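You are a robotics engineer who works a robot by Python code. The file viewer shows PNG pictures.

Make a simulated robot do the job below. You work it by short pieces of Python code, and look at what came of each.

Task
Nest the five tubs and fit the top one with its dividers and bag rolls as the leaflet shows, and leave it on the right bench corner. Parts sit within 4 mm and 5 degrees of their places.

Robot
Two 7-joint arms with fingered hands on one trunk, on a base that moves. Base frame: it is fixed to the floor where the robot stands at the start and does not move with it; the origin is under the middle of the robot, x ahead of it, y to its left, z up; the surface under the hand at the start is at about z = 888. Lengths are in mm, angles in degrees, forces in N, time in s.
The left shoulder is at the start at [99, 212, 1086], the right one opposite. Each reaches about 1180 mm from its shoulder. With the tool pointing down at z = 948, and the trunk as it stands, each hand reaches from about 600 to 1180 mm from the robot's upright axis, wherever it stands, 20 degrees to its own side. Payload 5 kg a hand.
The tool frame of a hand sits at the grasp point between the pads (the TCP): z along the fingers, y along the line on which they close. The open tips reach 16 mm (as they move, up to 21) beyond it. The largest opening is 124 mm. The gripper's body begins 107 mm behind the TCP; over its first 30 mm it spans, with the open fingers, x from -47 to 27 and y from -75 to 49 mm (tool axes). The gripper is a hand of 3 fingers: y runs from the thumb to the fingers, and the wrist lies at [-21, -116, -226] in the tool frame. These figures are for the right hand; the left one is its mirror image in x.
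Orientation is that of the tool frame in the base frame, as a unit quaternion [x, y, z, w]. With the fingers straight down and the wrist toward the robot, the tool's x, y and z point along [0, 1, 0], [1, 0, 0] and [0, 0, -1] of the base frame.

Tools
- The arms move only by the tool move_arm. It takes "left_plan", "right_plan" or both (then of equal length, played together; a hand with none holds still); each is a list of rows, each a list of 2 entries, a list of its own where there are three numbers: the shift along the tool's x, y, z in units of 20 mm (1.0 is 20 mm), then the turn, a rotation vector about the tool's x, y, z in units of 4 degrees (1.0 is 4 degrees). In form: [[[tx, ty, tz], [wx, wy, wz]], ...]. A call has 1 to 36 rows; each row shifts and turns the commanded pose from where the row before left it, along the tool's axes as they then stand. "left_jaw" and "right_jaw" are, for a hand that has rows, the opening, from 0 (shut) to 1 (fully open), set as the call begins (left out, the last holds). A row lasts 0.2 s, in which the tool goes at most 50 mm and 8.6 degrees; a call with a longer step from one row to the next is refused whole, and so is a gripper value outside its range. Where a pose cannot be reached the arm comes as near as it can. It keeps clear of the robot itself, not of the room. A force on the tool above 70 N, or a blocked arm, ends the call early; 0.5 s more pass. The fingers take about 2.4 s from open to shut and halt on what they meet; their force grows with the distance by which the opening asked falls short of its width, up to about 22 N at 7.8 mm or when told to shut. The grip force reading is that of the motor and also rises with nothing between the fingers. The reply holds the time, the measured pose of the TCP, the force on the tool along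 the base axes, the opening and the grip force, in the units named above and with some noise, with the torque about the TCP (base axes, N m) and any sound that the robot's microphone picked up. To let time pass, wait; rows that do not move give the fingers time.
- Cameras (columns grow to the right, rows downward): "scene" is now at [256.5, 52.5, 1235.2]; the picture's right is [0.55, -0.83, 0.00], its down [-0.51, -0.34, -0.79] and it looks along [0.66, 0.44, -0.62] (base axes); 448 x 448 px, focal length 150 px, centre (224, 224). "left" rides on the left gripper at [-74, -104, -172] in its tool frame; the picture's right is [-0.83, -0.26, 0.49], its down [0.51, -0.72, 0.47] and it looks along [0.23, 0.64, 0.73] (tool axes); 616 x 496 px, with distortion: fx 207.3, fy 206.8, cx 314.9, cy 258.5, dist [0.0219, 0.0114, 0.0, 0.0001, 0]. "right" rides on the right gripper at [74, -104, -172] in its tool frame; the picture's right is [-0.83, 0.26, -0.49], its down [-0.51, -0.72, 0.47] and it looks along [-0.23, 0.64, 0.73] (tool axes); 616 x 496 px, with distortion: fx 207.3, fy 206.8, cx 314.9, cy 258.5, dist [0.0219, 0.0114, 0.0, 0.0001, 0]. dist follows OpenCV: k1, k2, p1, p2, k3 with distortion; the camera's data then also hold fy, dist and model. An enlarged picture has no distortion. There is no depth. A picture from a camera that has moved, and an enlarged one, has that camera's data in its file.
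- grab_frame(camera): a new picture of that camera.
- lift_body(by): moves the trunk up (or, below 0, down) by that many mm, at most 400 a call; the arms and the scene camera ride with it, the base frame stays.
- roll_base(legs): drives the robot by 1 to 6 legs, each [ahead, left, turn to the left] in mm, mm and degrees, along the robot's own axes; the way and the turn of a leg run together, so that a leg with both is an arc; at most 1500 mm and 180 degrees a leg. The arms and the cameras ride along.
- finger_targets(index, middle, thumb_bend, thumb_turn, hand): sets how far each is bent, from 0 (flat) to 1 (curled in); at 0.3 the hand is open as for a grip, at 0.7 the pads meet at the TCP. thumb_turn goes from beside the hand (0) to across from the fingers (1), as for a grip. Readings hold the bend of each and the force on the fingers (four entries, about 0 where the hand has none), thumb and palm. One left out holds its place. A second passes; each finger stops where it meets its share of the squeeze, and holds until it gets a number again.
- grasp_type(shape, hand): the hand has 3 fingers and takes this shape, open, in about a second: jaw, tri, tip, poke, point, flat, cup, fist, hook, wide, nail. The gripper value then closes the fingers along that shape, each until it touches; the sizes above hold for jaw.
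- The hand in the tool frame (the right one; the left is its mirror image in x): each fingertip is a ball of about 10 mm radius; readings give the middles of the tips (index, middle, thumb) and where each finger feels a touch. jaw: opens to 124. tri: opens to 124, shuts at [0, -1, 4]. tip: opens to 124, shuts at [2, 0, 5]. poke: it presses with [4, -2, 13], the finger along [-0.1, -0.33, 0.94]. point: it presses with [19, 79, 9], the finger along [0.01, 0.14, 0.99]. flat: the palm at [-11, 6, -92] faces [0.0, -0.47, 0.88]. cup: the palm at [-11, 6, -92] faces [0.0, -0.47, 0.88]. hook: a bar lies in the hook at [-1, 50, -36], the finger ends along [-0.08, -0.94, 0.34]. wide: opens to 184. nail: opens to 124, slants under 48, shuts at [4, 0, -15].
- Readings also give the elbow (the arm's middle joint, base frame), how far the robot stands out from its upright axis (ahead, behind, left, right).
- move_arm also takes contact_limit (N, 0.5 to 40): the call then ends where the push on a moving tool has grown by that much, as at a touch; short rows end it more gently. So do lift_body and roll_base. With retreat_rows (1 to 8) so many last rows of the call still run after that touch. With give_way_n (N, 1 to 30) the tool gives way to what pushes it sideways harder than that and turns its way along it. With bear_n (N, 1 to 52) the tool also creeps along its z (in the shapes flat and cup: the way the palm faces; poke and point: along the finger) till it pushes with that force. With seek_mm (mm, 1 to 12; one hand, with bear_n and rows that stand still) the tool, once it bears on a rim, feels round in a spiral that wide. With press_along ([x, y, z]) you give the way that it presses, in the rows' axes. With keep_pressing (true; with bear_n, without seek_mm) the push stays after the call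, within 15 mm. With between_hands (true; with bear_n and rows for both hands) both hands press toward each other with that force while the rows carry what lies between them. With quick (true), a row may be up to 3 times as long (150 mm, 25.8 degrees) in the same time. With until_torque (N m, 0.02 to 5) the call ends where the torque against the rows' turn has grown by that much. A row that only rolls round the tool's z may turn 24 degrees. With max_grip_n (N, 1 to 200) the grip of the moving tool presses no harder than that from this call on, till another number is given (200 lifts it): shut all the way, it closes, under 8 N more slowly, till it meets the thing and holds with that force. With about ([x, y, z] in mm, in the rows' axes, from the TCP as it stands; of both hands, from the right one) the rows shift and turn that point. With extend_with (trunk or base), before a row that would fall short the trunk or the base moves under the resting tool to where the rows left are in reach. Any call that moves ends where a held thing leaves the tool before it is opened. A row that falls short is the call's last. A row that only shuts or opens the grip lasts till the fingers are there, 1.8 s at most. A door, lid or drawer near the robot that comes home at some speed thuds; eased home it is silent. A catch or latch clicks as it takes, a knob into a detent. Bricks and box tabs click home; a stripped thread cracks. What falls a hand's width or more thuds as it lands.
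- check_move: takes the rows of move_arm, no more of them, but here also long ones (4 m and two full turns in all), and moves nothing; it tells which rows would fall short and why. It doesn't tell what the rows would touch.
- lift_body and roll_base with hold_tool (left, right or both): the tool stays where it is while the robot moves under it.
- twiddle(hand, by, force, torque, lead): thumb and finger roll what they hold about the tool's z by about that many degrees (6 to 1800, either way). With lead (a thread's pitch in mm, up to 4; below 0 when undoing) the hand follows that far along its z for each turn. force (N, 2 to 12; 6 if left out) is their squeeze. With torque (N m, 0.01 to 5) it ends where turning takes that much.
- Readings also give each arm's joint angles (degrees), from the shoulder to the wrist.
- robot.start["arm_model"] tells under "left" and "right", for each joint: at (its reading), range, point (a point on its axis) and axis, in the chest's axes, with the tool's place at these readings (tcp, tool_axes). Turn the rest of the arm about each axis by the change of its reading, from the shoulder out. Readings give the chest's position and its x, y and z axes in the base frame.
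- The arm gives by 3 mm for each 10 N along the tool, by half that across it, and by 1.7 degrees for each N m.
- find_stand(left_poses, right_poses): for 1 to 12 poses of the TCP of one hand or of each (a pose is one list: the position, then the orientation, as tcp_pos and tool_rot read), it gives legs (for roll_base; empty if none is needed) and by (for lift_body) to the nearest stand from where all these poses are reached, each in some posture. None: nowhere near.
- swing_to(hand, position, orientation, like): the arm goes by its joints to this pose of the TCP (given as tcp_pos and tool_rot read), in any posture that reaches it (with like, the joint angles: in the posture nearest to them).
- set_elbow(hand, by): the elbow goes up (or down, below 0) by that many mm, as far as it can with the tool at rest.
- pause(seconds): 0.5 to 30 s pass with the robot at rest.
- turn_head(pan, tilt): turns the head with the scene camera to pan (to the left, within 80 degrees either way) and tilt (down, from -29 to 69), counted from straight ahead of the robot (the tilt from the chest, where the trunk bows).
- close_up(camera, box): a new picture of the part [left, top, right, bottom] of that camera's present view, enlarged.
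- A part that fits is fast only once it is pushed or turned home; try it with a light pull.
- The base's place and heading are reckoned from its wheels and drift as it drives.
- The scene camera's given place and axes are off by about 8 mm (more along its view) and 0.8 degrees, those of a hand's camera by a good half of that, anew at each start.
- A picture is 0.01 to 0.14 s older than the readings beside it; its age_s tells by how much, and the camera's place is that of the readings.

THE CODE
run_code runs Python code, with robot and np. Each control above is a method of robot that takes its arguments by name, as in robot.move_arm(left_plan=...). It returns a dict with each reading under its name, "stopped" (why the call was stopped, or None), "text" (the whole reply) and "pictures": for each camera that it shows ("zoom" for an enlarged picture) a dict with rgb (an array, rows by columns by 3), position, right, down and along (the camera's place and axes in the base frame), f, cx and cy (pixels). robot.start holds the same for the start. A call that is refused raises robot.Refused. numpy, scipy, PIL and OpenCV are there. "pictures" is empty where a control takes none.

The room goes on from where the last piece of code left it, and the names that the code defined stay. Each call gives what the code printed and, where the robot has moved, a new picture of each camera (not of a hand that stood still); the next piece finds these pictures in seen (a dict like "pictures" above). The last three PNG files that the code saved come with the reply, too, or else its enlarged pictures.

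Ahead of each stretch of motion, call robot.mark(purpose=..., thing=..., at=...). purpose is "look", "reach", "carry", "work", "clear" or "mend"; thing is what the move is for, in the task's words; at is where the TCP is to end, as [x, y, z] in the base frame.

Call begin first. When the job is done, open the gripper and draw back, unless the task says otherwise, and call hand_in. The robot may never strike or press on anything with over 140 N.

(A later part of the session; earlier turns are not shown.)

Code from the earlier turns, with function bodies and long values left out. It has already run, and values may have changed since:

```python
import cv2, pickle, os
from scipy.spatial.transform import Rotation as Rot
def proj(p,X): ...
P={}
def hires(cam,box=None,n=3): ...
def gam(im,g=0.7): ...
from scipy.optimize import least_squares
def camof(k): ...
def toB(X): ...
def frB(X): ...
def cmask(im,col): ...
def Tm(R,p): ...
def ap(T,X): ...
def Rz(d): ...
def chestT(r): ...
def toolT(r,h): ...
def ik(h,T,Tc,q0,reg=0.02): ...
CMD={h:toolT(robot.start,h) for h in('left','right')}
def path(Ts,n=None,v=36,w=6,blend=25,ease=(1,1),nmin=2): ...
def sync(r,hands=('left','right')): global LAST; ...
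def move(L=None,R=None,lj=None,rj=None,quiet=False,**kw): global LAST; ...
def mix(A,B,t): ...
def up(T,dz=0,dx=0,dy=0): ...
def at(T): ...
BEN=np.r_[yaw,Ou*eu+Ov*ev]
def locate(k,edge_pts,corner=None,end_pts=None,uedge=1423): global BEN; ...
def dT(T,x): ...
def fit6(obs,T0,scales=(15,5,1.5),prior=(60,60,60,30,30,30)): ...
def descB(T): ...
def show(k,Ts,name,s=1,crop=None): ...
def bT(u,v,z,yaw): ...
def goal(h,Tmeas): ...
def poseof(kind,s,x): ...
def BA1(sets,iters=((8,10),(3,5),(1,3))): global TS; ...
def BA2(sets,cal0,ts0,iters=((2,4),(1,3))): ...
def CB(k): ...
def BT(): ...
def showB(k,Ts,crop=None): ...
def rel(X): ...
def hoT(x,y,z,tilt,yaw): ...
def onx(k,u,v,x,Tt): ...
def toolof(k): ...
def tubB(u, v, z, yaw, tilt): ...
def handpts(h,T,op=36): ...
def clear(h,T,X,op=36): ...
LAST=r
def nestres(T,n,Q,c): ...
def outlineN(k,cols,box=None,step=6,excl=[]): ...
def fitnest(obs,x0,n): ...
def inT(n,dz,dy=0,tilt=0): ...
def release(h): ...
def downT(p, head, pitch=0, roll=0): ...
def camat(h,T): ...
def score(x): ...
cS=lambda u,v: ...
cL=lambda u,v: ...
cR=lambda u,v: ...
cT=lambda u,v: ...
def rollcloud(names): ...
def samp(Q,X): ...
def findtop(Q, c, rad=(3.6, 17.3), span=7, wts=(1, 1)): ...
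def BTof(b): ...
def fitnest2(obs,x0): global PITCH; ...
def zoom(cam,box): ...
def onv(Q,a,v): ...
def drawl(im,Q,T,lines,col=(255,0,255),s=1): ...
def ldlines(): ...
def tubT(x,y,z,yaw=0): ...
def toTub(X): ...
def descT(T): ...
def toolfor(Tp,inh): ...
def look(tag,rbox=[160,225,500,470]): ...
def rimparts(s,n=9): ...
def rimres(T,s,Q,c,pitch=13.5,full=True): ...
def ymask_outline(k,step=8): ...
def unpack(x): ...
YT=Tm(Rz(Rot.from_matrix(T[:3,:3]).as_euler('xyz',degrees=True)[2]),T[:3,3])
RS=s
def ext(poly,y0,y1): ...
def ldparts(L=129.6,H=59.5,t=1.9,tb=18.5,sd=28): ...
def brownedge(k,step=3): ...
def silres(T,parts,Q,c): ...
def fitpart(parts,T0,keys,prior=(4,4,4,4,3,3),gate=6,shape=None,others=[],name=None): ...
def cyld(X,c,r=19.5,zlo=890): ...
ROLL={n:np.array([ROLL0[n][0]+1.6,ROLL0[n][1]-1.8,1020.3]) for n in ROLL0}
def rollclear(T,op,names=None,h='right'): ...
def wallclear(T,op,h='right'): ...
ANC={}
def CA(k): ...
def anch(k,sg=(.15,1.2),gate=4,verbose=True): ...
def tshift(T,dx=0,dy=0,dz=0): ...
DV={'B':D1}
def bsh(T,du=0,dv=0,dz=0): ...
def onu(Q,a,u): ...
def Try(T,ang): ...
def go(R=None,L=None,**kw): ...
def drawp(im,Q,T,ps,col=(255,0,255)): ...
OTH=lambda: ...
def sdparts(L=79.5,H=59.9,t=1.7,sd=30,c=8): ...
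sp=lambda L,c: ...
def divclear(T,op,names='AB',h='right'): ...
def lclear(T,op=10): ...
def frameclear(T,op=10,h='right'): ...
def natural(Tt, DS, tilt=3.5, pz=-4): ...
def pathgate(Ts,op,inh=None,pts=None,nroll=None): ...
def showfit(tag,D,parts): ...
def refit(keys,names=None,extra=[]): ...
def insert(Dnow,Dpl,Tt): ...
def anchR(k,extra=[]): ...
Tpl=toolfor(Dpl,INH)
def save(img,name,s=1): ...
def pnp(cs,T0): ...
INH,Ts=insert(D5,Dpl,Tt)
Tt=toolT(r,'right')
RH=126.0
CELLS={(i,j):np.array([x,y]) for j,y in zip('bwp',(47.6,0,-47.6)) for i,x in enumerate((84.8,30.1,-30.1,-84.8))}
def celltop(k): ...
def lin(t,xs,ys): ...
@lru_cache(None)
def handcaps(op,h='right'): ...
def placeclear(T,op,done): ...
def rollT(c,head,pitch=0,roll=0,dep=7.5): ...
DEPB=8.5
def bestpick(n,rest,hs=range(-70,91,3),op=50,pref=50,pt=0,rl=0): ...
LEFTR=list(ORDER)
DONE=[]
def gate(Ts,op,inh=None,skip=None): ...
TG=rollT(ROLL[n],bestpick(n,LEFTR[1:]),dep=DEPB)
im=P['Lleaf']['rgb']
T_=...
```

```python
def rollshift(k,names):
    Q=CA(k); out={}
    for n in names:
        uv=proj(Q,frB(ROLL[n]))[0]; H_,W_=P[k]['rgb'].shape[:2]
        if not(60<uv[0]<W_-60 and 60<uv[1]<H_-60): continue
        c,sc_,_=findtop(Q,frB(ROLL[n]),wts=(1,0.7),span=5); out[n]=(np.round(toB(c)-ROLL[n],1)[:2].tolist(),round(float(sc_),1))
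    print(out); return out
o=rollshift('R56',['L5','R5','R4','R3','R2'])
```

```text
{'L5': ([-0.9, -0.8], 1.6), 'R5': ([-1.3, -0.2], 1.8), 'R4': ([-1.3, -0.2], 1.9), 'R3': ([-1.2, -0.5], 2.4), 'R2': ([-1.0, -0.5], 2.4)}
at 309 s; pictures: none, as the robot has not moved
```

```python
def grab(n,TG,sh,op=50):
    global INH,Tt
    TG=bsh(TG,sh[0],sh[1],0); G=goal('right',TG); T0=CMD['right']
    wnow=LAST['right_grip_width']; slow=int(np.ceil(max(0,op-wnow)/10))
    h=T0[2,3]-G[2,3]
    Ts=[mix(T0,up(G,min(h,26)),t) for t in (np.arange(1,max(slow,2)+1)/max(slow,2))]+[up(G,z) for z in(15,6,1.5,0)]
    r=go(R=Ts,rj=op/184,quiet=True)
    Tt=toolT(r,'right'); e=np.linalg.inv(TG)@Tt; print('at grasp err (tool)',np.round(e[:3,3],1),'w',r['right_grip_width'],'ff',r['right_finger forces'])
    if max(r['right_finger forces'])>1 or r['stopped'] or abs(e[2,3])>2.5: print('NOT CLOSED'); return False
    r=move(R=[G],rj=0); Tt=toolT(r,'right')
    INH=np.linalg.inv(Tt)@Tm(np.eye(3),frB(ROLL[n]+[sh[0],sh[1],0])); print('inh',np.round(INH[:3,3],1))
    return True
ok=grab('L5',TG,(-1.2,-0.5))
P['R57']=hires('right',[200,200,440,420],2); save(gam(P['R57'],0.5),'a.png')
P['S57']=hires('scene',[290,200,360,270],2); save(gam(P['S57'],0.5),'b.png')
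```

```text
at grasp err (tool) [ 0.8  0.7 -2.1] w 49.2 ff [0.0, 0.1, 0.0, 0.0, 0.1, 0.0]
t 312.0 stopped: None | base [2196.4, 575.4, -163.8] out [784.0, 260.0, 726.0, 761.0] trunk [-563.0, 1.0]
  right tcp [1554.9, 818.1, 1018.7] off [-4.09 -0.06  1.8 ] 0.4deg F [-0.4, 1.7, -0.1] M [0.04, -0.02, 0.0] w 30.5 gf 8.3 ff [2.3, 3.3, 0.0, 0.0, 6.1, 0.1]
    q [53.9, 81.6, -59.6, 109.5, 99.1, -47.4, -31.8] elbow [1922.0, 1205.5, 1324.0] tips [[8.9, 24.6, 5.4], [-14.6, 25.8, 4.9], [0.4, -25.5, 4.1]]
  * left_mean force [-0.39, -0.19, -0.06]
  * right_mean force [-0.02, -0.11, 0.32]
  * right_touch [[5.0, 17.7, 5.5], [-13.3, 18.8, 4.5], [-1.8, -17.9, 3.7]]
  * right joints allow a turn about the tool's z of [170.0, -160.0]
inh [-4.4 -1.9 -1.6]
at 312 s; pictures: scene, right, a.png, b.png
```

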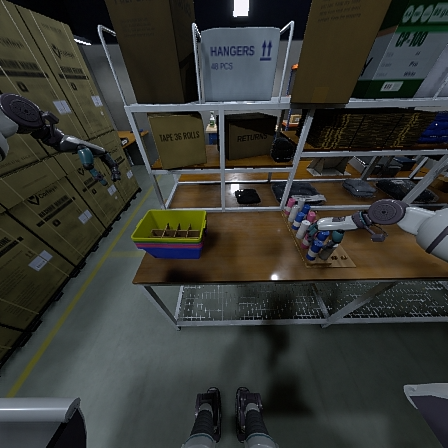

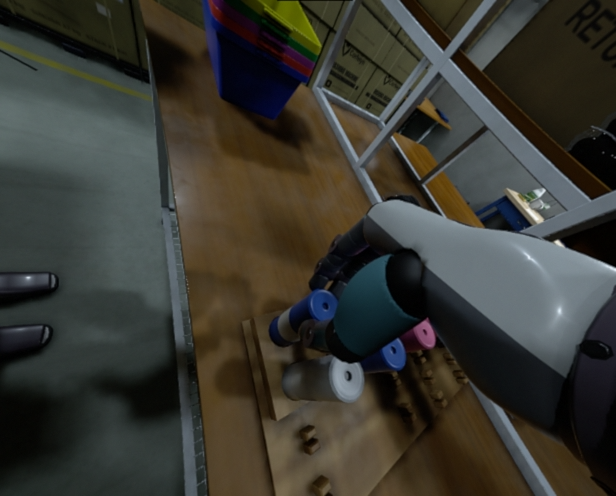

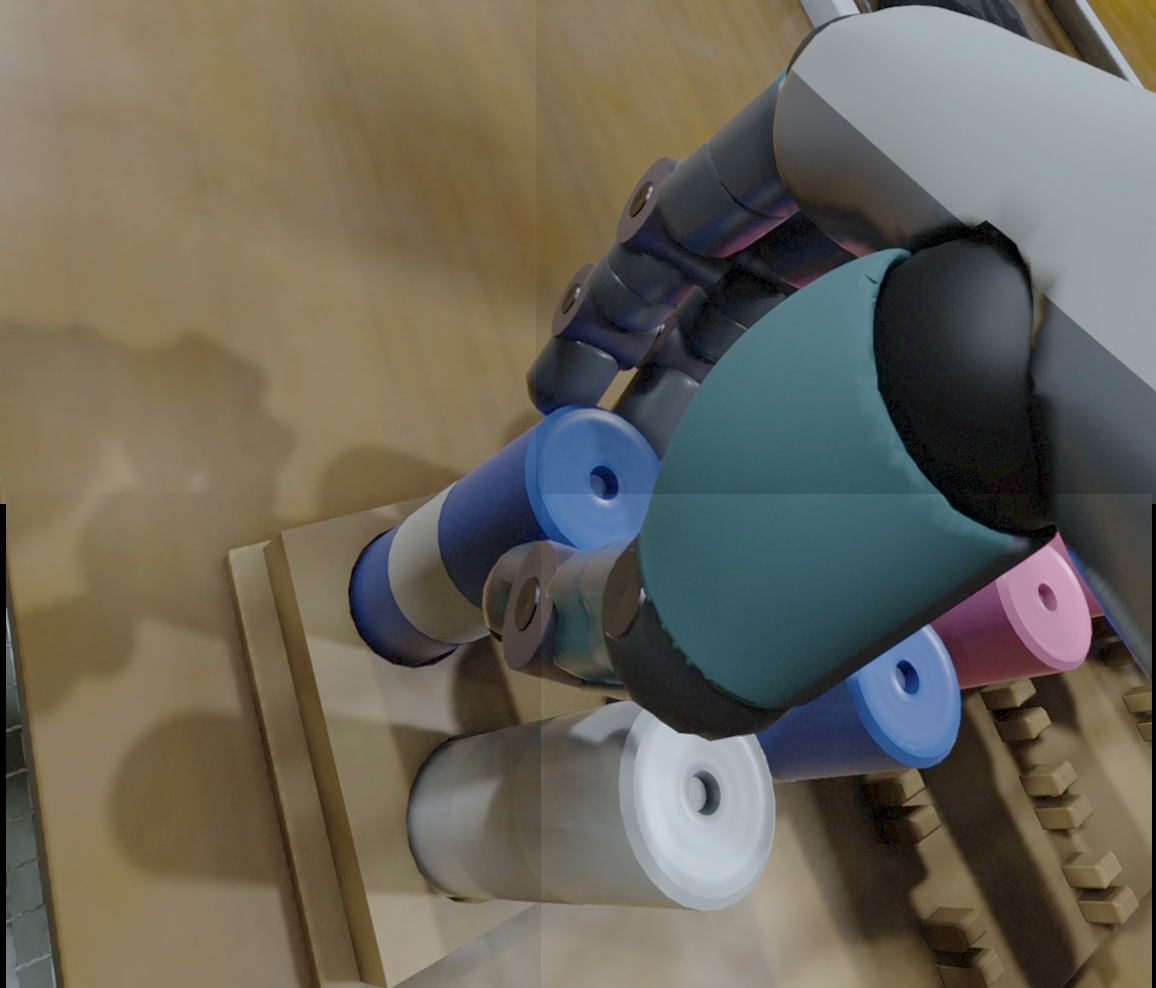

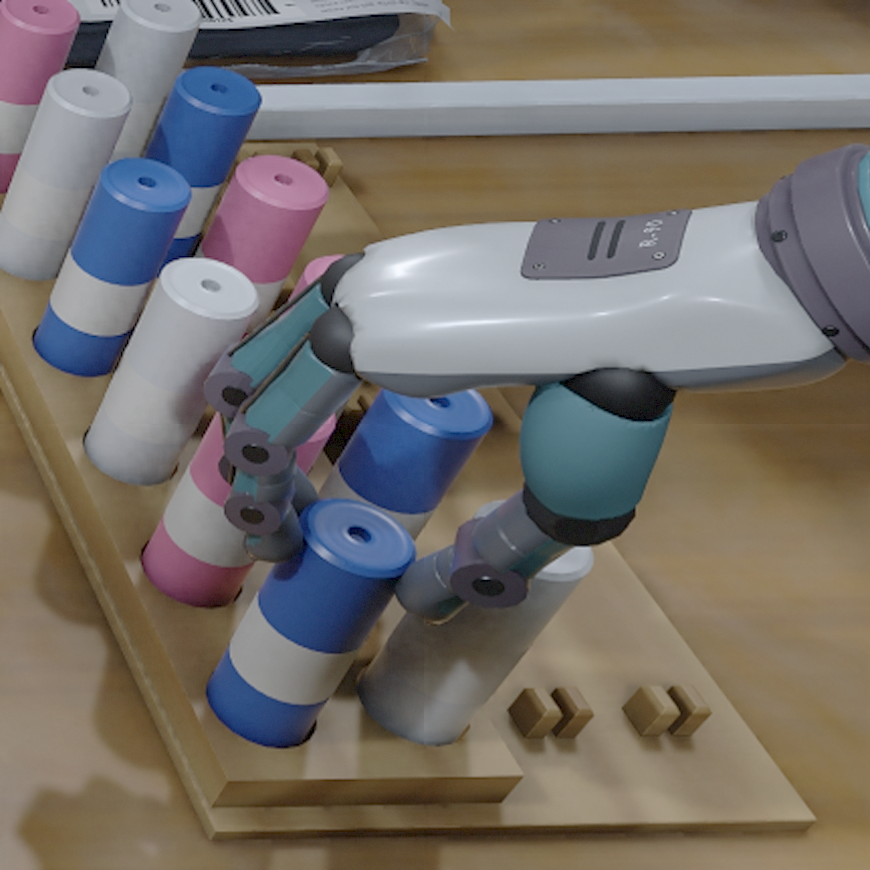

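```python
def headof(T): y=Rz(-BEN[0]-180)@T[:3,1]; return np.degrees(np.arctan2(y[1],y[0]))
def placeT(k,head,inh):
    # tool pose that stands the held roll upright in cell k
    best=None; R0=inh[:3,:3].T; y=R0[:,1]; d=BEN[0]+180+head-np.degrees(np.arctan2(y[1],y[0]))
    return Tm(Rz(d),tubT(*CELLS[k],RH)[:3,3])@np.linalg.inv(inh)
def besthead(k,op=38,pref=125):
    sc={h:placeclear(rollT(celltop(k),h,0,0,DEPB),op,DONE) for h in range(40,171,2)}
    h=max(sc,key=lambda h:min(sc[h],11)-abs(h-pref)*0.01); print(k,'heading',h,'clear',round(sc[h],1)); return h
RP=[np.array([[r_*np.cos(t),r_*np.sin(t),z] for t in np.linspace(0,2*np.pi,24,endpoint=False) for r_,z in((17.3,0),(19.3,-2),(19.3,-RH+2),(17.3,-RH))])]
def rolledge(k,col,step=2):
    im=cv2.GaussianBlur(P[k]['rgb'],(0,0),0.8).astype(float); R_,G_,B_=im[...,0],im[...,1],im[...,2]; mx=im.max(2); mn=im.min(2)
    yel=(G_>0.9*R_)&(G_<1.35*R_)&(B_<0.3*G_)&(G_>10); br=(R_>1.15*G_)&(B_>0.3*G_)&(B_<0.8*G_)&(R_>12)
    wh=(mx-mn<0.28*mx)&(mx>35)
    m={'b':(B_>1.3*G_+2)&(B_>1.6*R_+2),'p':(R_>1.35*G_)&(B_>1.0*G_)&(R_>20),'w':wh}[col]|wh
    ky=np.ones((3,3),np.uint8); bg=cv2.morphologyEx((yel|br).astype(np.uint8),cv2.MORPH_OPEN,ky); m=cv2.morphologyEx(m.astype(np.uint8),cv2.MORPH_OPEN,ky)
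    dy=cv2.distanceTransform(1-bg,cv2.DIST_L2,5); db=cv2.distanceTransform(1-m,cv2.DIST_L2,5)
    e=(dy+db<=5)&(np.abs(dy-db)<=1.0); v,u=np.nonzero(e); return np.stack([u,v],1)[::step].astype(float)
def carry(n,k,lift,head=None,hov=74):
    global Tpl,HEAD
    HEAD=head or besthead(k); Tpl=placeT(k,HEAD,INH); sync(LAST,('right',)); T0=CMD['right']
    top=up(Tpl,158); mid=mix(T0,top,0.72); mid[2,3]=top[2,3]+2
    ws=[T0]+[bsh(mix(T0,top,f_)*[[1,1,1,0],[1,1,1,0],[1,1,1,0],[0,0,0,1]]+T0*[[0,0,0,1],[0,0,0,1],[0,0,0,1],[0,0,0,0]],du,dv,dz) for du,dv,dz,f_ in lift]+[mid,top,up(Tpl,hov)]
    Ts=path(ws,v=42,w=7.5,blend=32,ease=(1.5,1.3))
    if len(Ts)>36: Ts=path(ws,n=36,v=42,w=7.5,blend=32,ease=(1.5,1.3))
    g=gate(Ts,32,INH,skip=n); print('first rows',[np.round(toB(T[:3,3])-toB(T0[:3,3])).tolist() for T in Ts[:4]])
    return Ts,g
Ts,g=carry('L5',(0,'b'),[(0,0,55,0),(-15,-150,165,0.25)])
robot.mark(purpose='carry',thing='blue bag roll',at=at(Tpl))
r=go(R=Ts) if min(g.values())>4 else None
def lookroll(tag):
    T=toolT(LAST,'right')@INH; X=ap(T,RP[0])
    P['L'+tag]=hires('left',[345,220,605,425],2); anch('L'+tag,verbose=False)
    P['S'+tag]=hires('scene',[125,175,220,270],2); anch('S'+tag,verbose=False)
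    P['R'+tag]=hires('right',[215,235,395,395],2)
def showroll(tag,T,cams='LSR'):
    ims=[]
    for c in cams:
        k=c+tag; im=gam(P[k],0.55).copy(); Q=CA(k); drawp(im,Q,T,RP); drawl(im,Q,T,[np.array([[r_*np.cos(t),r_*np.sin(t),0] for t in np.linspace(0,6.3,30)]) for r_ in(3.6,17.3)])
        if c=='R':
            for n in DV: drawl(im,Q,DV[n],[np.array([[-L_,y,0],[L_,y,0]]) for y in(-1.7,1.7) for L_ in[129.4 if n in 'AB' else 79.5]],(0,255,255))
        uv=proj(Q,ap(T,RP[0])); m_=(uv.min(0)+uv.max(0))/2; s_=int((uv.max(0)-uv.min(0)).max()*0.8)
        ims.append(cv2.resize(cv2.getRectSubPix(im,(2*s_,2*s_),(float(m_[0]),float(m_[1]))),(610,610),interpolation=cv2.INTER_CUBIC))
    save(np.hstack(ims),'a.png')
if r:
    LEFTR.remove('L5'); lookroll('58'); Tt=toolT(r,'right'); print(descT(Tt@INH)); showroll('58',Tt@INH)
```

```text
(0, 'b') heading 124 clear 13.6
23 {'tub': 58.9, 'roll': 13.0, 'frame': 122.3, 'left': 224, 'p-roll': 24.2, 'p-rim': 27.3}
first rows [[0.0, 0.0, 6.0], [0.0, -0.0, 22.0], [-0.0, -5.0, 48.0], [-3.0, -28.0, 75.0]]
t 317.1 stopped: None | base [2196.4, 575.4, -163.8] out [831.0, 260.0, 726.0, 332.0] trunk [-563.0, 1.0]
  right tcp [1585.9, 224.0, 1144.8] off [-4.03 -1.25 -0.09] 0.4deg F [0.4, 0.2, -1.3] M [0.01, 0.02, -0.02] w 30.0 gf 11.4 ff [5.4, 5.6, 0.1, 0.0, 10.4, 0.1]
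    q [83.8, 7.0, -66.8, 64.3, 103.0, -89.8, -68.0] elbow [1678.6, 670.7, 1284.3] tips [[9.1, 22.6, 4.3], [-14.6, 25.8, 4.9], [0.4, -25.5, 4.1]]
  * right_touch [[5.1, 16.3, 2.9], [-13.2, 19.3, 5.2], [-1.3, -18.4, 4.1]]
  * right joints allow a turn about the tool's z of [240.0, -100.0]
(array([ 84.6,  51.8, 199.9]), array([  0.3,   0.2, -30.2]))
at 317 s; pictures: scene, right, a.png
```

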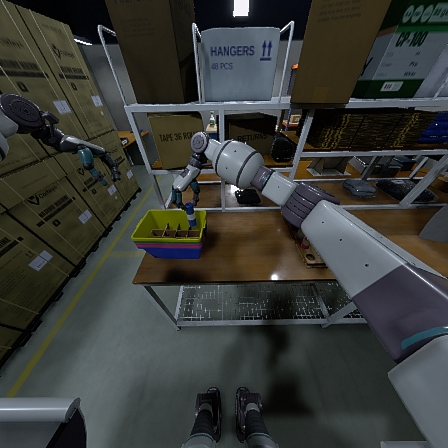

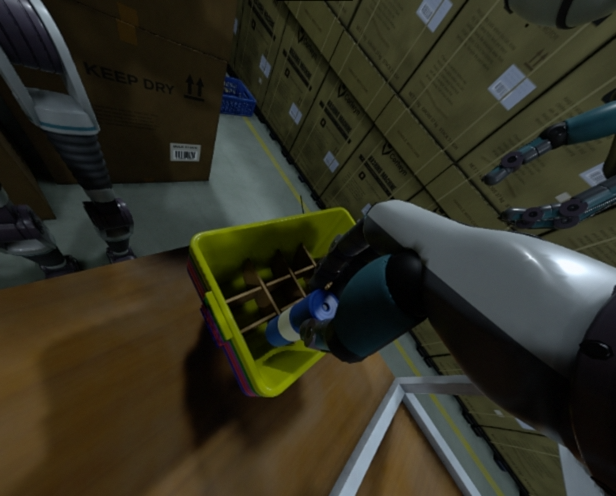

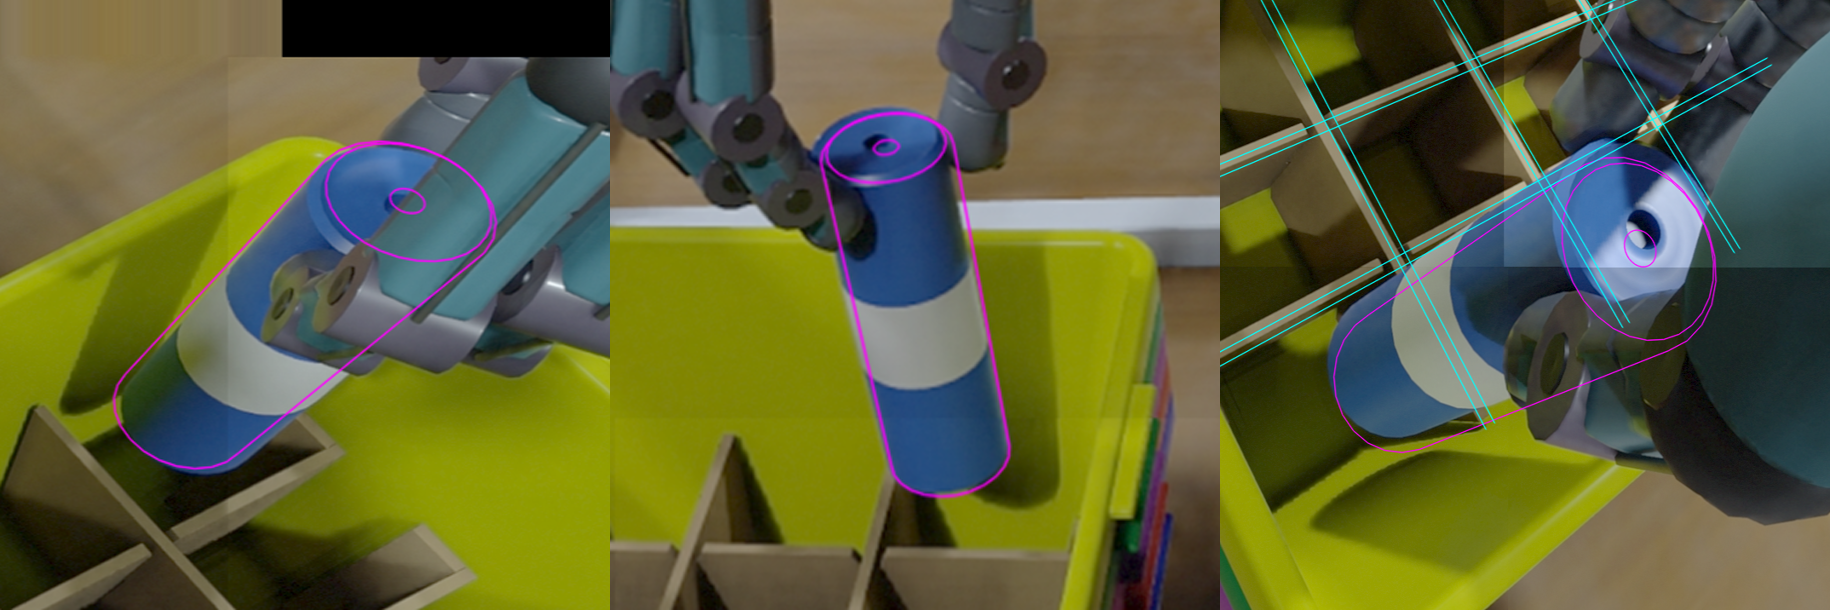

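```python
def rollpts(R_=19.3,H_=126.0): return [np.array([[r_*np.cos(t),r_*np.sin(t),z] for t in np.linspace(0,2*np.pi,32,endpoint=False) for r_,z in((R_-2,0),(R_,-2),(R_,-H_+2),(R_-2,-H_))])]
def fitroll(T0,keys,col,gates=(5,2.5),shape=False,prior=(4,4,3,2.5,2.5),holes=True,verbose=True):
    E={k:rolledge(k,col) for k in keys}; x=np.zeros(7)
    mk=lambda x:Tm(Rot.from_rotvec(np.radians([x[3],x[4],0])).as_matrix()@T0[:3,:3],T0[:3,3]+x[:3])
    ps=lambda x:rollpts(RR+x[5],RH+x[6]) if shape else RP
    for gt in gates:
        V=[];HO=[]
        for k in keys:
            Q=CA(k); sc=np.linalg.norm(Q['position']-ap(T0,[0,0,-50]))/Q['f']; c=E[k]
            if len(c): c=c[np.abs(silres(mk(x),ps(x),Q,c))*sc<gt]
            if len(c): V.append((k,Q,c,sc))
            if holes and camof(k)!='left':
                cc,s_,_=findtop(Q,mk(x)[:3,3],wts=(1,0.6),span=4.6)
                if s_>1.45: HO.append((Q,proj(Q,cc)[0],np.linalg.norm(Q['position']-cc)/Q['f'],k))
        def f(x):
            out=[silres(mk(x),ps(x),Q,c)*sc/np.sqrt(max(len(c),50)/50) for k,Q,c,sc in V]
            ho=[(proj(Q,mk(x)[:3,3])[0]-uv)*sc for Q,uv,sc,k in HO]
            return np.concatenate([np.sign(o)*np.sqrt(np.log1p((o/fs)**2))*fs/0.35 for o in out]+[np.sign(o)*np.sqrt(np.log1p((o/.7)**2))*.7/0.15 for o in ho]+[x[:5]/prior,x[5:]/2])
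        for fs in(gt/3,0.35): x=least_squares(f,x).x
    T=mk(x); bot=toTub(ap(T,[0,0,-RH-(x[6] if shape else 0)]))
    if verbose: print('roll top',np.round(toTub(T[:3,3]),1),'bottom',np.round(bot,1),('R %.2f H %.1f'%(RR+x[5],RH+x[6]) if shape else ''),[(k,len(c),round(float(np.median(np.abs(silres(T,ps(x),Q,c)*sc))),2)) for k,Q,c,sc in V],[(k,np.round((proj(Q,T[:3,3])[0]-uv)*sc,1).tolist()) for Q,uv,sc,k in HO])
    return T
RR=19.3; RP=rollpts()
RT=fitroll(Tt@INH,['L58','S58','R58'],'b',shape=True)
RT=fitroll(Tt@INH,['L58','S58','R58'],'b'); showroll('58',RT); print((np.linalg.inv(Tt)@RT)[:3,3])
```

```text
roll top [ 82.6  49.9 203.3] bottom [85.5 48.1 79. ] R 19.98 H 124.4 [('L58', 142, 1.13), ('S58', 299, 0.47), ('R58', 221, 0.27)] [('S58', [-0.2, -0.0]), ('R58', [1.4, 0.2])]
roll top [ 81.9  50.7 203. ] bottom [85.6 48.7 77. ]  [('L58', 139, 0.57), ('S58', 294, 0.47), ('R58', 221, 0.42)] [('S58', [-0.6, -0.2]), ('R58', [2.2, 0.9])]
[-5.14  0.95 -4.64]
at 317 s; pictures: a.png
```

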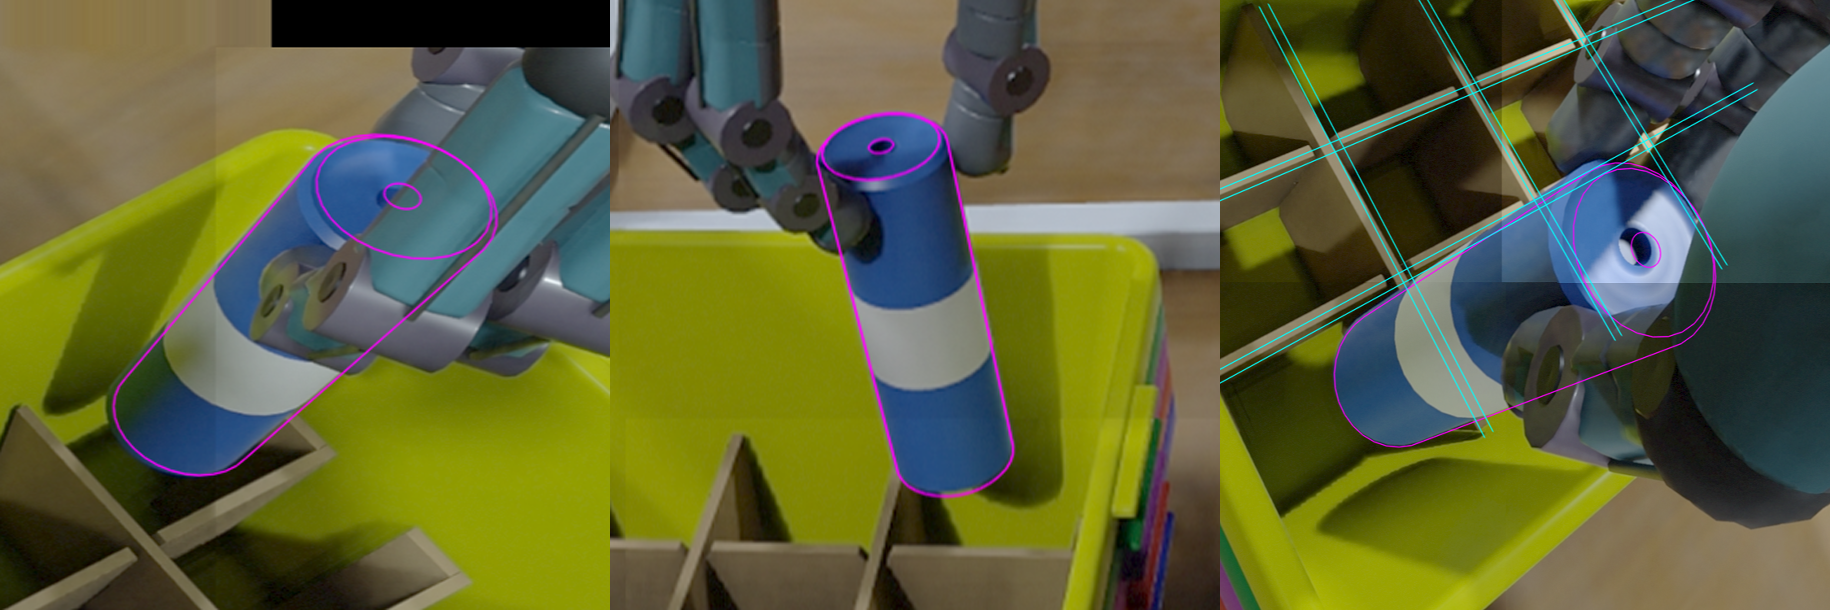

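```python
RH=125.0; RR=19.7; RP=rollpts(RR,RH)
def tie(k,kf):
    # give picture k the correction found for the wide picture kf of the same camera
    q=dict(P[k]); 
    for a in('position','right','down','along'): q[a]=ANC[kf][a]
    ANC[k]=q
P['R58f']=hires('right',[150,170,460,440],2); anch('R58f',sg=(.2,2),gate=6); tie('R58','R58f')
for c in 'LS': anch(c+'58')
for ks_ in(['L58','S58','R58'],['L58','R58'],['S58','R58'],['L58','S58']): RT=fitroll(Tt@INH,ks_,'b',shape=True)
RT=fitroll(Tt@INH,['L58','S58','R58'],'b'); showroll('58',RT); print((np.linalg.inv(Tt)@RT)[:3,3])
im=gam(P['S58'],0.55).copy()
for n in DV: drawl(im,CA('S58'),DV[n],[np.array([[-L_,y,0],[L_,y,0]]) for y in(-1.7,1.7) for L_ in[129.4 if n in 'AB' else 79.5]],(0,255,255))
drawp(im,CA('S58'),YT,[rimparts(RS)[0]]); save(im[280:,:],'b.png',2)
```

```text
R58f 265 tub seen shifted by [ 1.1 -1.2  0.6] res 0.26
L58 379 tub seen shifted by [-0.6 -1.4  0.5] res 0.16
S58 456 tub seen shifted by [-0.1  0.3 -0.1] res 0.25
roll top [ 82.5  50.3 203.3] bottom [84.5 49.9 78. ] R 19.63 H 125.3 [('L58', 145, 0.31), ('S58', 295, 0.4), ('R58', 221, 0.21)] [('S58', [-0.1, -0.2]), ('R58', [-0.2, 0.1])]
roll top [ 81.6  50.1 202.5] bottom [83.4 49.8 76. ] R 19.69 H 126.6 [('L58', 143, 0.21), ('R58', 221, 0.11)] [('R58', [-0.1, 0.0])]
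roll top [ 82.7  50.1 203.7] bottom [84.6 49.7 78.3] R 19.60 H 125.4 [('S58', 297, 0.35), ('R58', 221, 0.16)] [('S58', [0.1, -0.5]), ('R58', [-0.3, -0.0])]
roll top [ 82.6  50.2 203.2] bottom [84.8 50.2 77.2] R 19.71 H 126.1 [('L58', 146, 0.26), ('S58', 298, 0.34)] [('S58', [-0.0, -0.1])]
roll top [ 82.5  50.2 203.3] bottom [84.5 49.9 78.3]  [('L58', 142, 0.32), ('S58', 296, 0.39), ('R58', 221, 0.21)] [('S58', [-0.2, -0.1]), ('R58', [-0.2, 0.3])]
[-4.38  0.72 -4.95]
at 317 s; pictures: a.png, b.png
```

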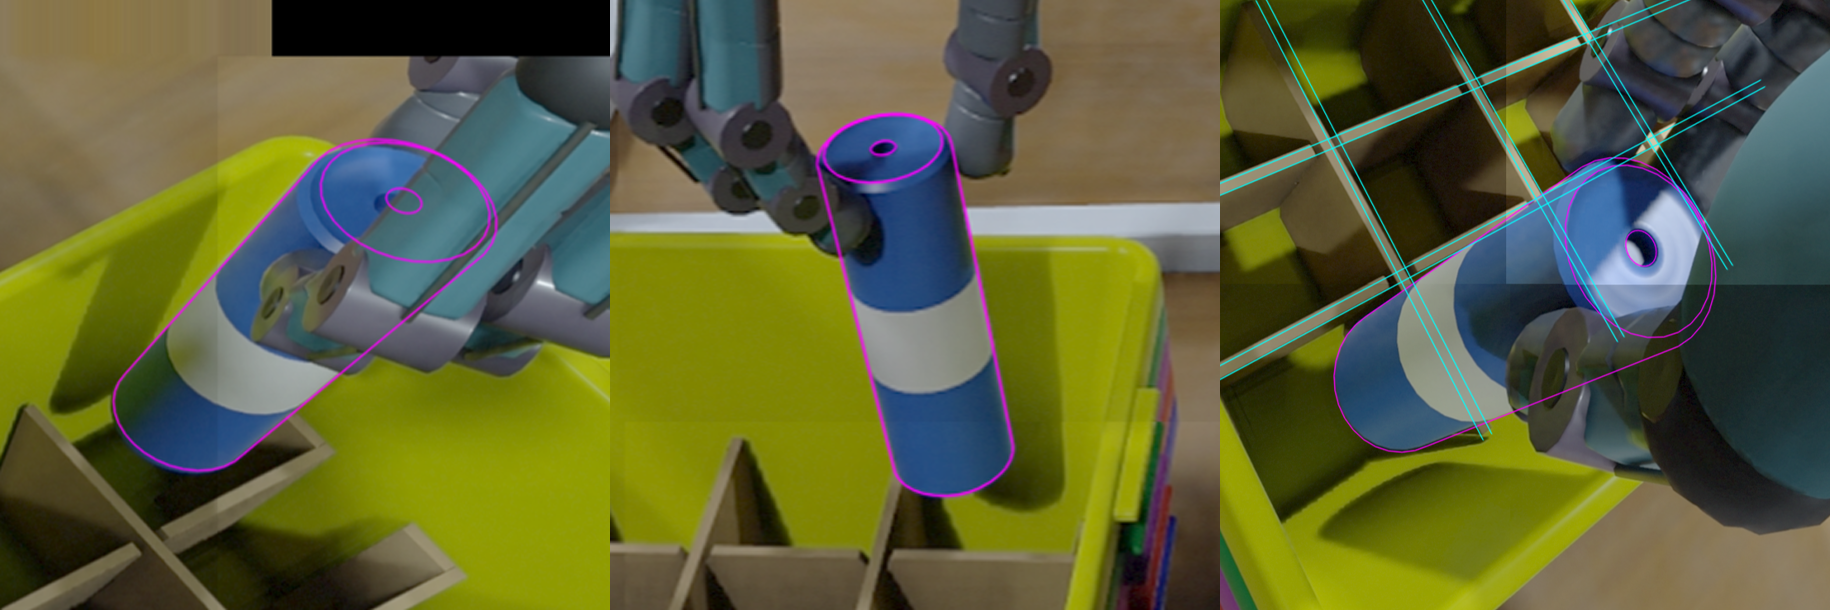

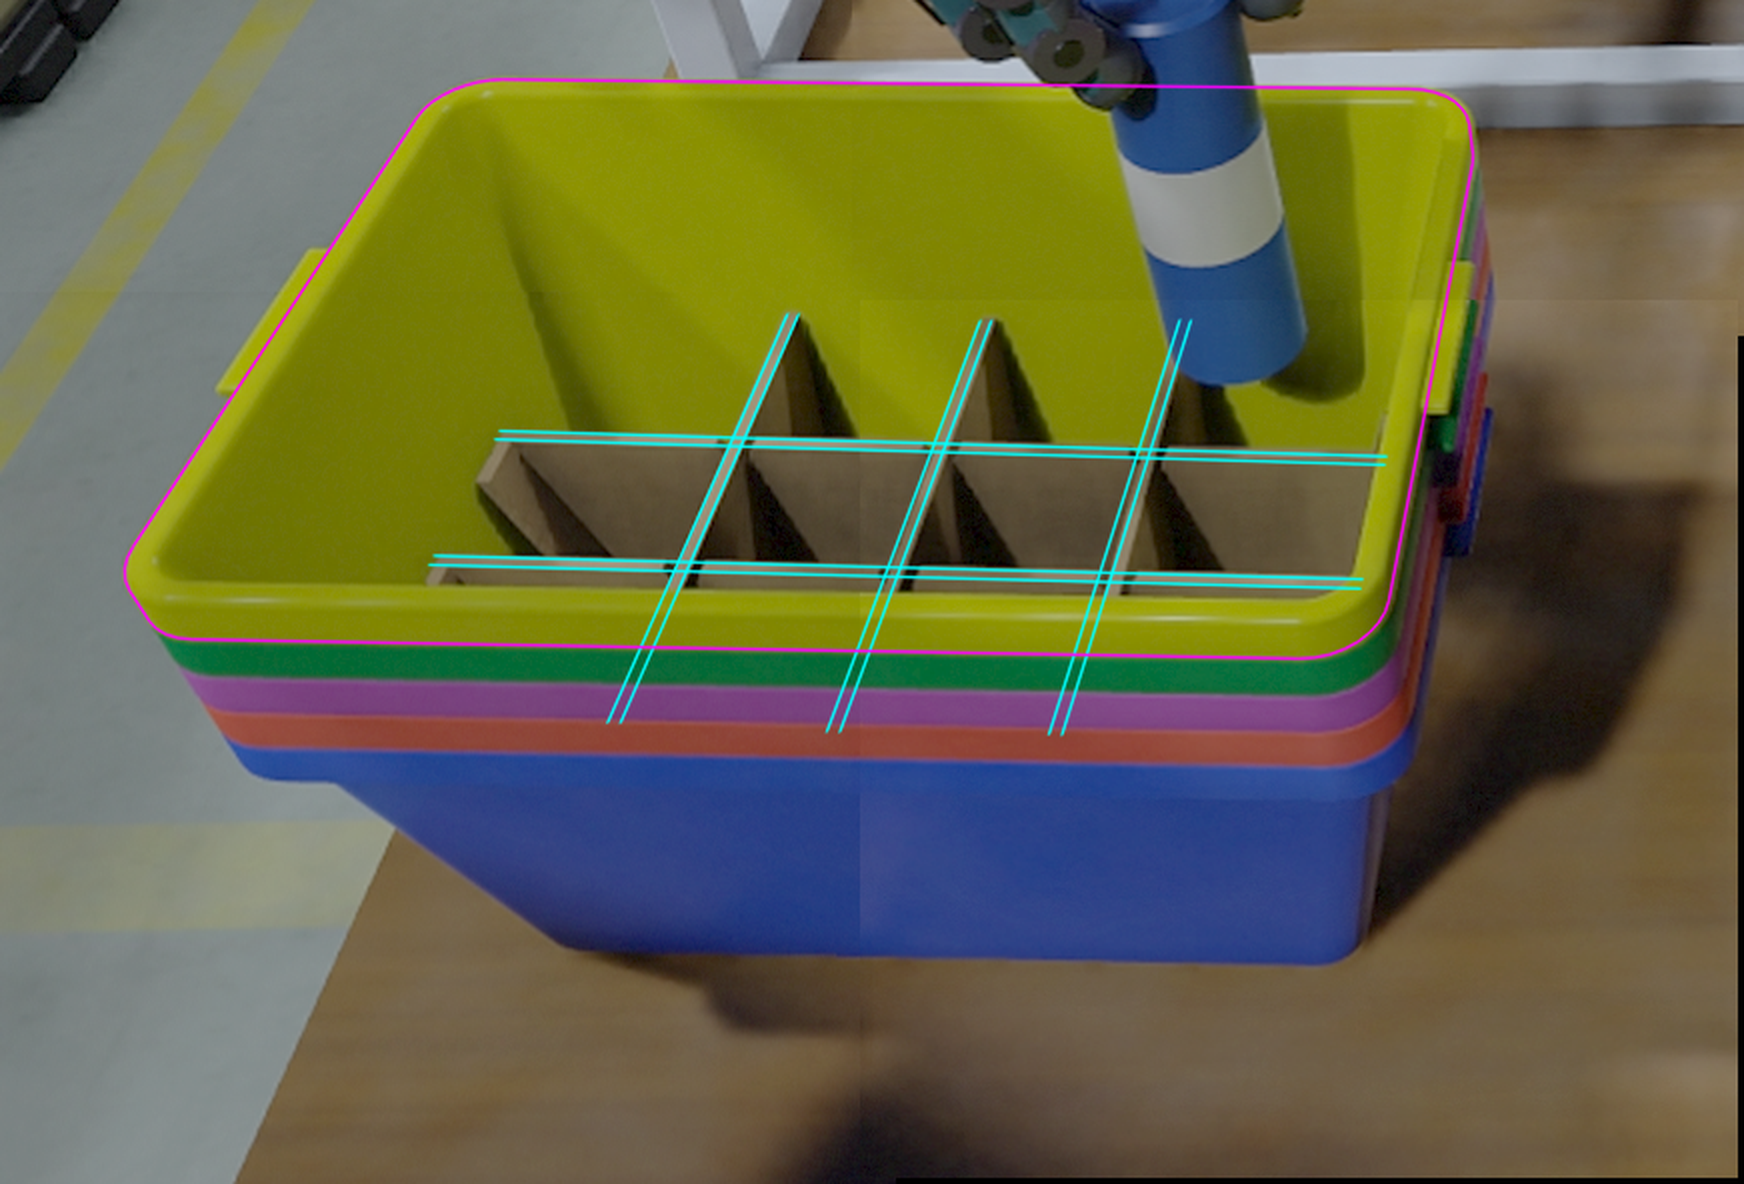

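```python
CELLS={(i,j):np.array([x,y]) for j,y in zip('bwp',(47.4,0,-47.4)) for i,x in enumerate((84.8,30.1,-30.1,-84.8))}
def lower(k,RT,bias=(0,0)):
    global INH,Tpl
    Tt=toolT(LAST,'right'); INH=np.linalg.inv(Tt)@RT; Tpl=tshift(placeT(k,HEAD,INH),*bias); G=goal('right',Tpl); T0=CMD['right']; s=np.sign(CELLS[k][1])
    Ts=path([T0,tshift(G,0,2.2*s,63),tshift(G,0,1.0*s,25),tshift(G,0,0,6),tshift(G,0,0,-3)],v=9,w=2,blend=4,ease=(0.7,0.8))
    return go(R=Ts,contact_limit=3)
def lookroll(tag):
    P['L'+tag]=hires('left',[345,200,605,425],2); anch('L'+tag,verbose=False)
    P['S'+tag]=hires('scene',[125,175,220,270],2); anch('S'+tag,verbose=False)
    P['R'+tag]=hires('right',[215,235,395,395],2); P['R'+tag+'f']=hires('right',[100,120,520,470],2); d=anch('R'+tag+'f',sg=(.2,2),gate=6,verbose=False); tie('R'+tag,'R'+tag+'f'); print('hand cam sees tub shifted',np.round(d,1))
r=lower((0,'b'),RT)
lookroll('59'); Tt=toolT(r,'right'); print(descT(Tt@INH))
RT=fitroll(Tt@INH,['L59','S59','R59'],'b',prior=(2,2,2,.5,.5)); showroll('59',RT)
```

```text
t 321.2 stopped: stopped in row 12 (right hand): the force on the tool changed by as much as was asked; the commanded pose now lies on the row's line, as far along as the tool got | base [2196.3, 575.4, -163.8] out [828.0, 260.0, 726.0, 338.0] trunk [-563.0, 1.0]
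  right tcp [1590.9, 228.1, 1066.5] off [-1.19  0.02  2.98] 0.1deg F [1.4, -0.2, 1.0] M [0.0, 0.0, -0.05] w 30.4 gf 11.7 ff [5.7, 5.8, 0.1, 0.0, 11.0, 0.1]
    q [78.6, 7.9, -68.2, 64.7, 100.7, -86.1, -71.8] elbow [1683.0, 680.7, 1240.5] tips [[9.1, 22.6, 4.3], [-14.6, 25.8, 4.9], [0.4, -25.5, 4.1]]
  * right_touch [[5.5, 16.7, 4.5], [-12.9, 18.8, 5.2], [-1.9, -18.1, 4.1]]
  * right joints allow a turn about the tool's z of [230.0, -100.0]
  * stopped in row 12 (right hand) the force on the tool changed by as much as was asked; the commanded pose now lies on the row's line, as far along as the tool got
hand cam sees tub shifted [ 0.9 -0.7 -0.3]
(array([ 85.4,  44.4, 125. ]), array([ -0.3,  -0.2, -29.8]))
roll top [ 85.3  45.9 125.7] bottom [84.9 44.1  0.7]  [('L59', 37, 0.57), ('S59', 99, 0.54), ('R59', 96, 0.49)] [('S59', [-0.1, -0.1]), ('R59', [-0.3, 0.3])]
at 321 s; pictures: scene, right, a.png
```

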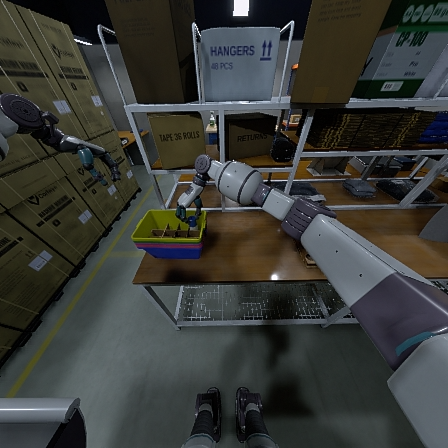

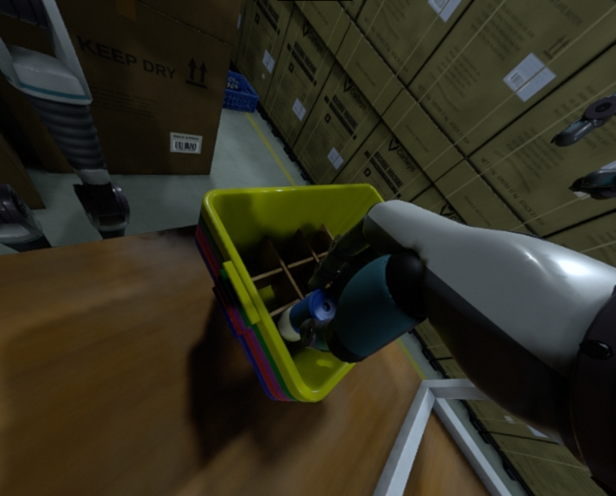

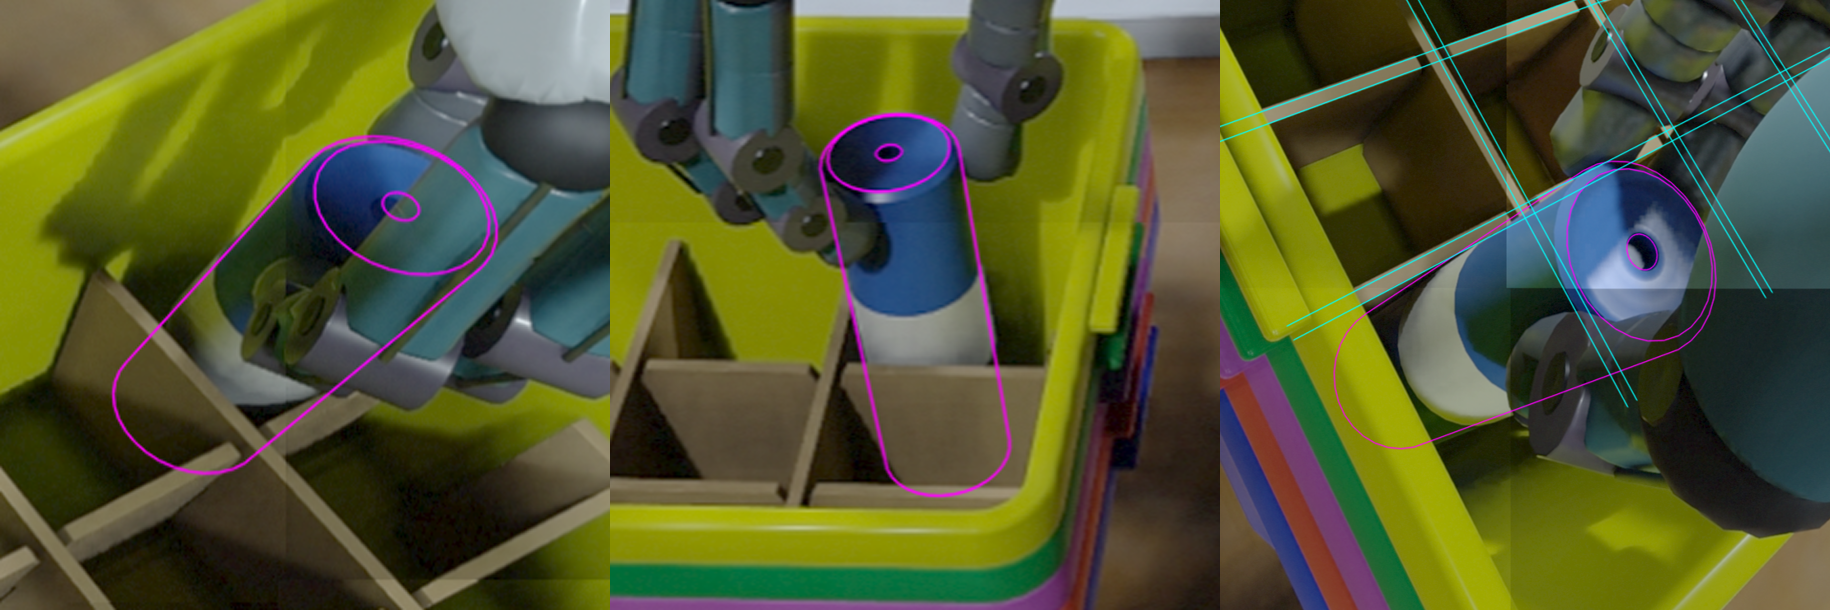

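```python
T0=CMD['right']; dx,dy=-0.4,2.4
r=move(R=[tshift(T0,dx*.4,dy*.4,1.5),tshift(T0,dx,dy,1.5),tshift(T0,dx,dy,-0.3)],quiet=True)
robot.mark(purpose='clear',thing='blue bag roll',at=at(up(T0,100)))
r=move(R=[CMD['right']],rj=43/184)
lookroll('60')
RT=fitroll(tubT(*CELLS[(0,'b')],RH),['L60','S60','R60'],'b',prior=(3,3,.5,.3,.3)); showroll('60',RT)
```

```text
t 323.3 stopped: None | base [2196.4, 575.4, -163.8] out [831.0, 260.0, 726.0, 337.0] trunk [-563.0, 1.0]
  right tcp [1588.6, 228.3, 1066.1] off [-0.07  1.17 -0.1 ] 0.0deg F [-0.4, 0.1, 0.1] M [-0.01, 0.0, 0.0] w 43.6 gf 0.0 ff [0.0, 0.0, 0.1, 0.0, 0.0, 0.0]
    q [78.7, 7.7, -68.1, 64.0, 100.7, -86.3, -72.3] elbow [1687.6, 681.5, 1241.3] tips [[9.1, 31.1, 4.5], [-14.9, 30.7, 4.8], [-0.7, -32.5, 3.7]]
  * left_mean force [-0.1, -0.09, -0.05]
  * right_mean force [-0.12, -0.18, -0.08]
  * right joints allow a turn about the tool's z of [230.0, -100.0]
hand cam sees tub shifted [ 1.8 -1.2 -0.4]
roll top [ 85.3  48.  125.6] bottom [85.2 47.   0.6]  [('L60', 39, 0.72), ('S60', 107, 0.42), ('R60', 82, 0.29)] [('S60', [-0.2, -0.1]), ('R60', [-0.2, 0.2])]
at 323 s; pictures: scene, right, a.png
```

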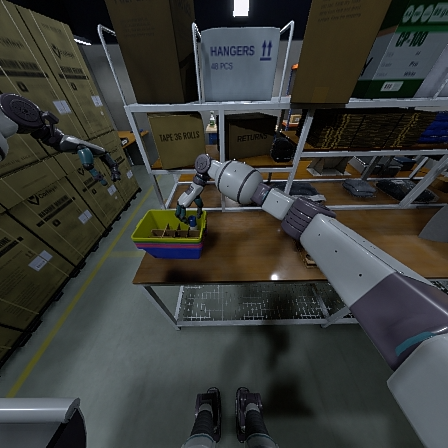

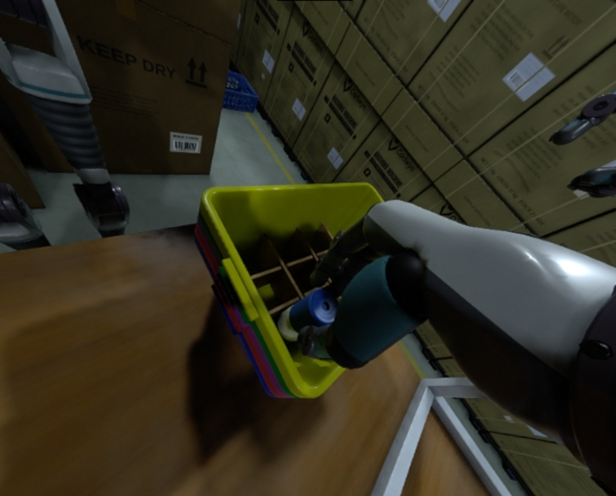

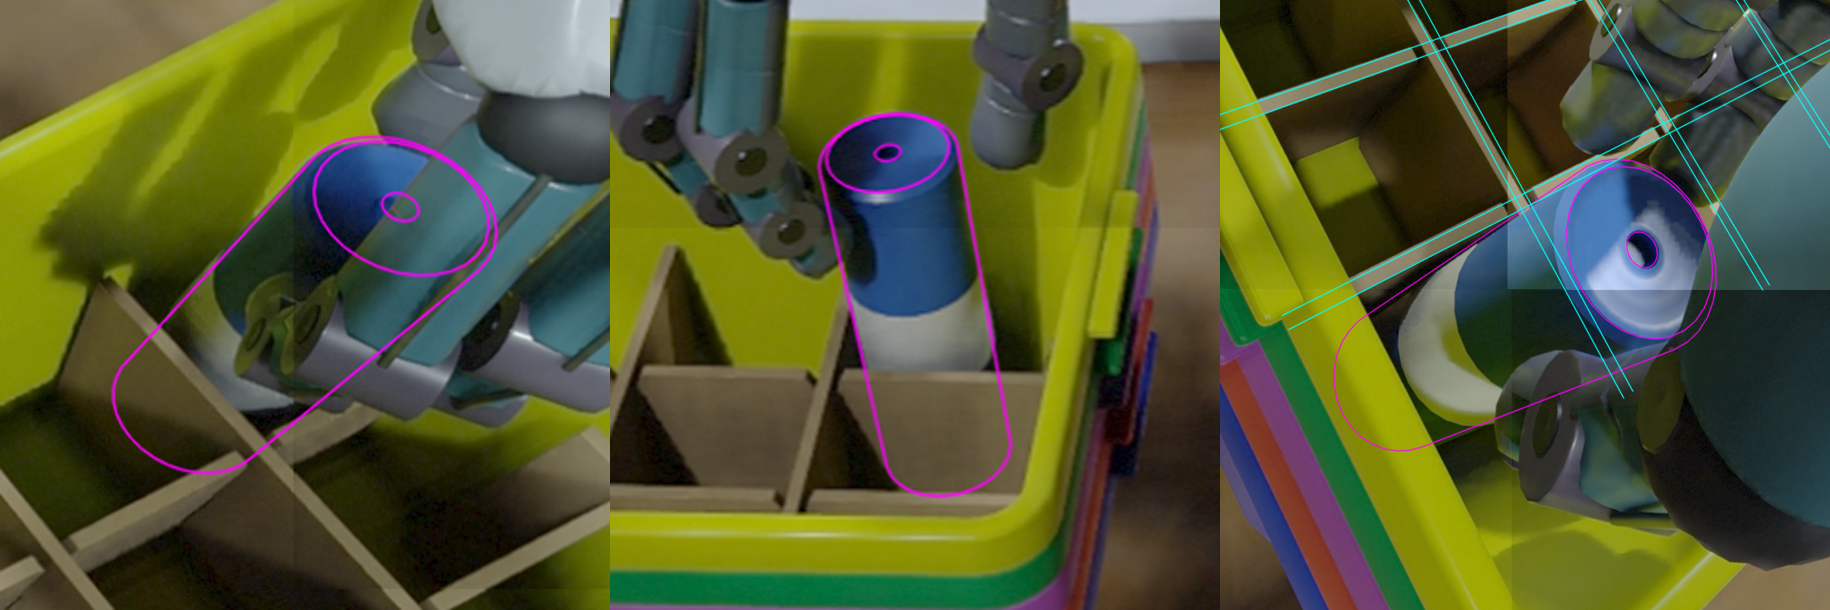

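```python
DONE.append((0,'b')); POS={(0,'b'):RT}
for n in('R4','R1','L2'):
    rest=[m for m in LEFTR if m!=n]
    print(n,{h:round(min(rollclear(rollT(ROLL[n],h,0,0,DEPB),43,rest).values())) for h in range(-60,151,6) if min(rollclear(rollT(ROLL[n],h,0,0,DEPB),43,rest).values())>2})
Tc=chestT(LAST)
for n,h in(('R4',50),('R4',130),('R1',50),('R1',130)):
    T=rollT(ROLL[n],h,0,0,DEPB); q,e,pts=ik('right',T,Tc,[65,50,-58,70,105,-80,-60]); print(n,h,np.round(q),round(e,1),frameclear(T,43))
```

```text
R4 {-60: 3, -54: 6, -48: 9, -42: 7, -36: 4, 42: 5, 138: 4, 144: 4}
R1 {-60: 3, -54: 6, -48: 9, -42: 7, -36: 4, 42: 5, 138: 4, 144: 4}
L2 {-42: 4, -36: 4, 42: 5, 48: 10, 54: 12, 60: 9, 66: 6, 72: 2, 120: 3, 126: 6, 132: 9, 138: 7, 144: 4}
R4 50 [ 56.  75. -57.  94. 104. -54. -43.] 0.0 (277.8, 'm')
R4 130 [  68.   56.  -59.   70.  106. -108. -115.] 0.0 (180.0, 'w')
R1 50 [ 72.  47. -57.  51.  98. -68. -57.] 0.0 (70.1, 'm')
R1 130 [  87.   24.  -67.    9.   90. -105. -145.] 36.2 (-30.3, 'w')
at 323 s; pictures: none, as the robot has not moved
```

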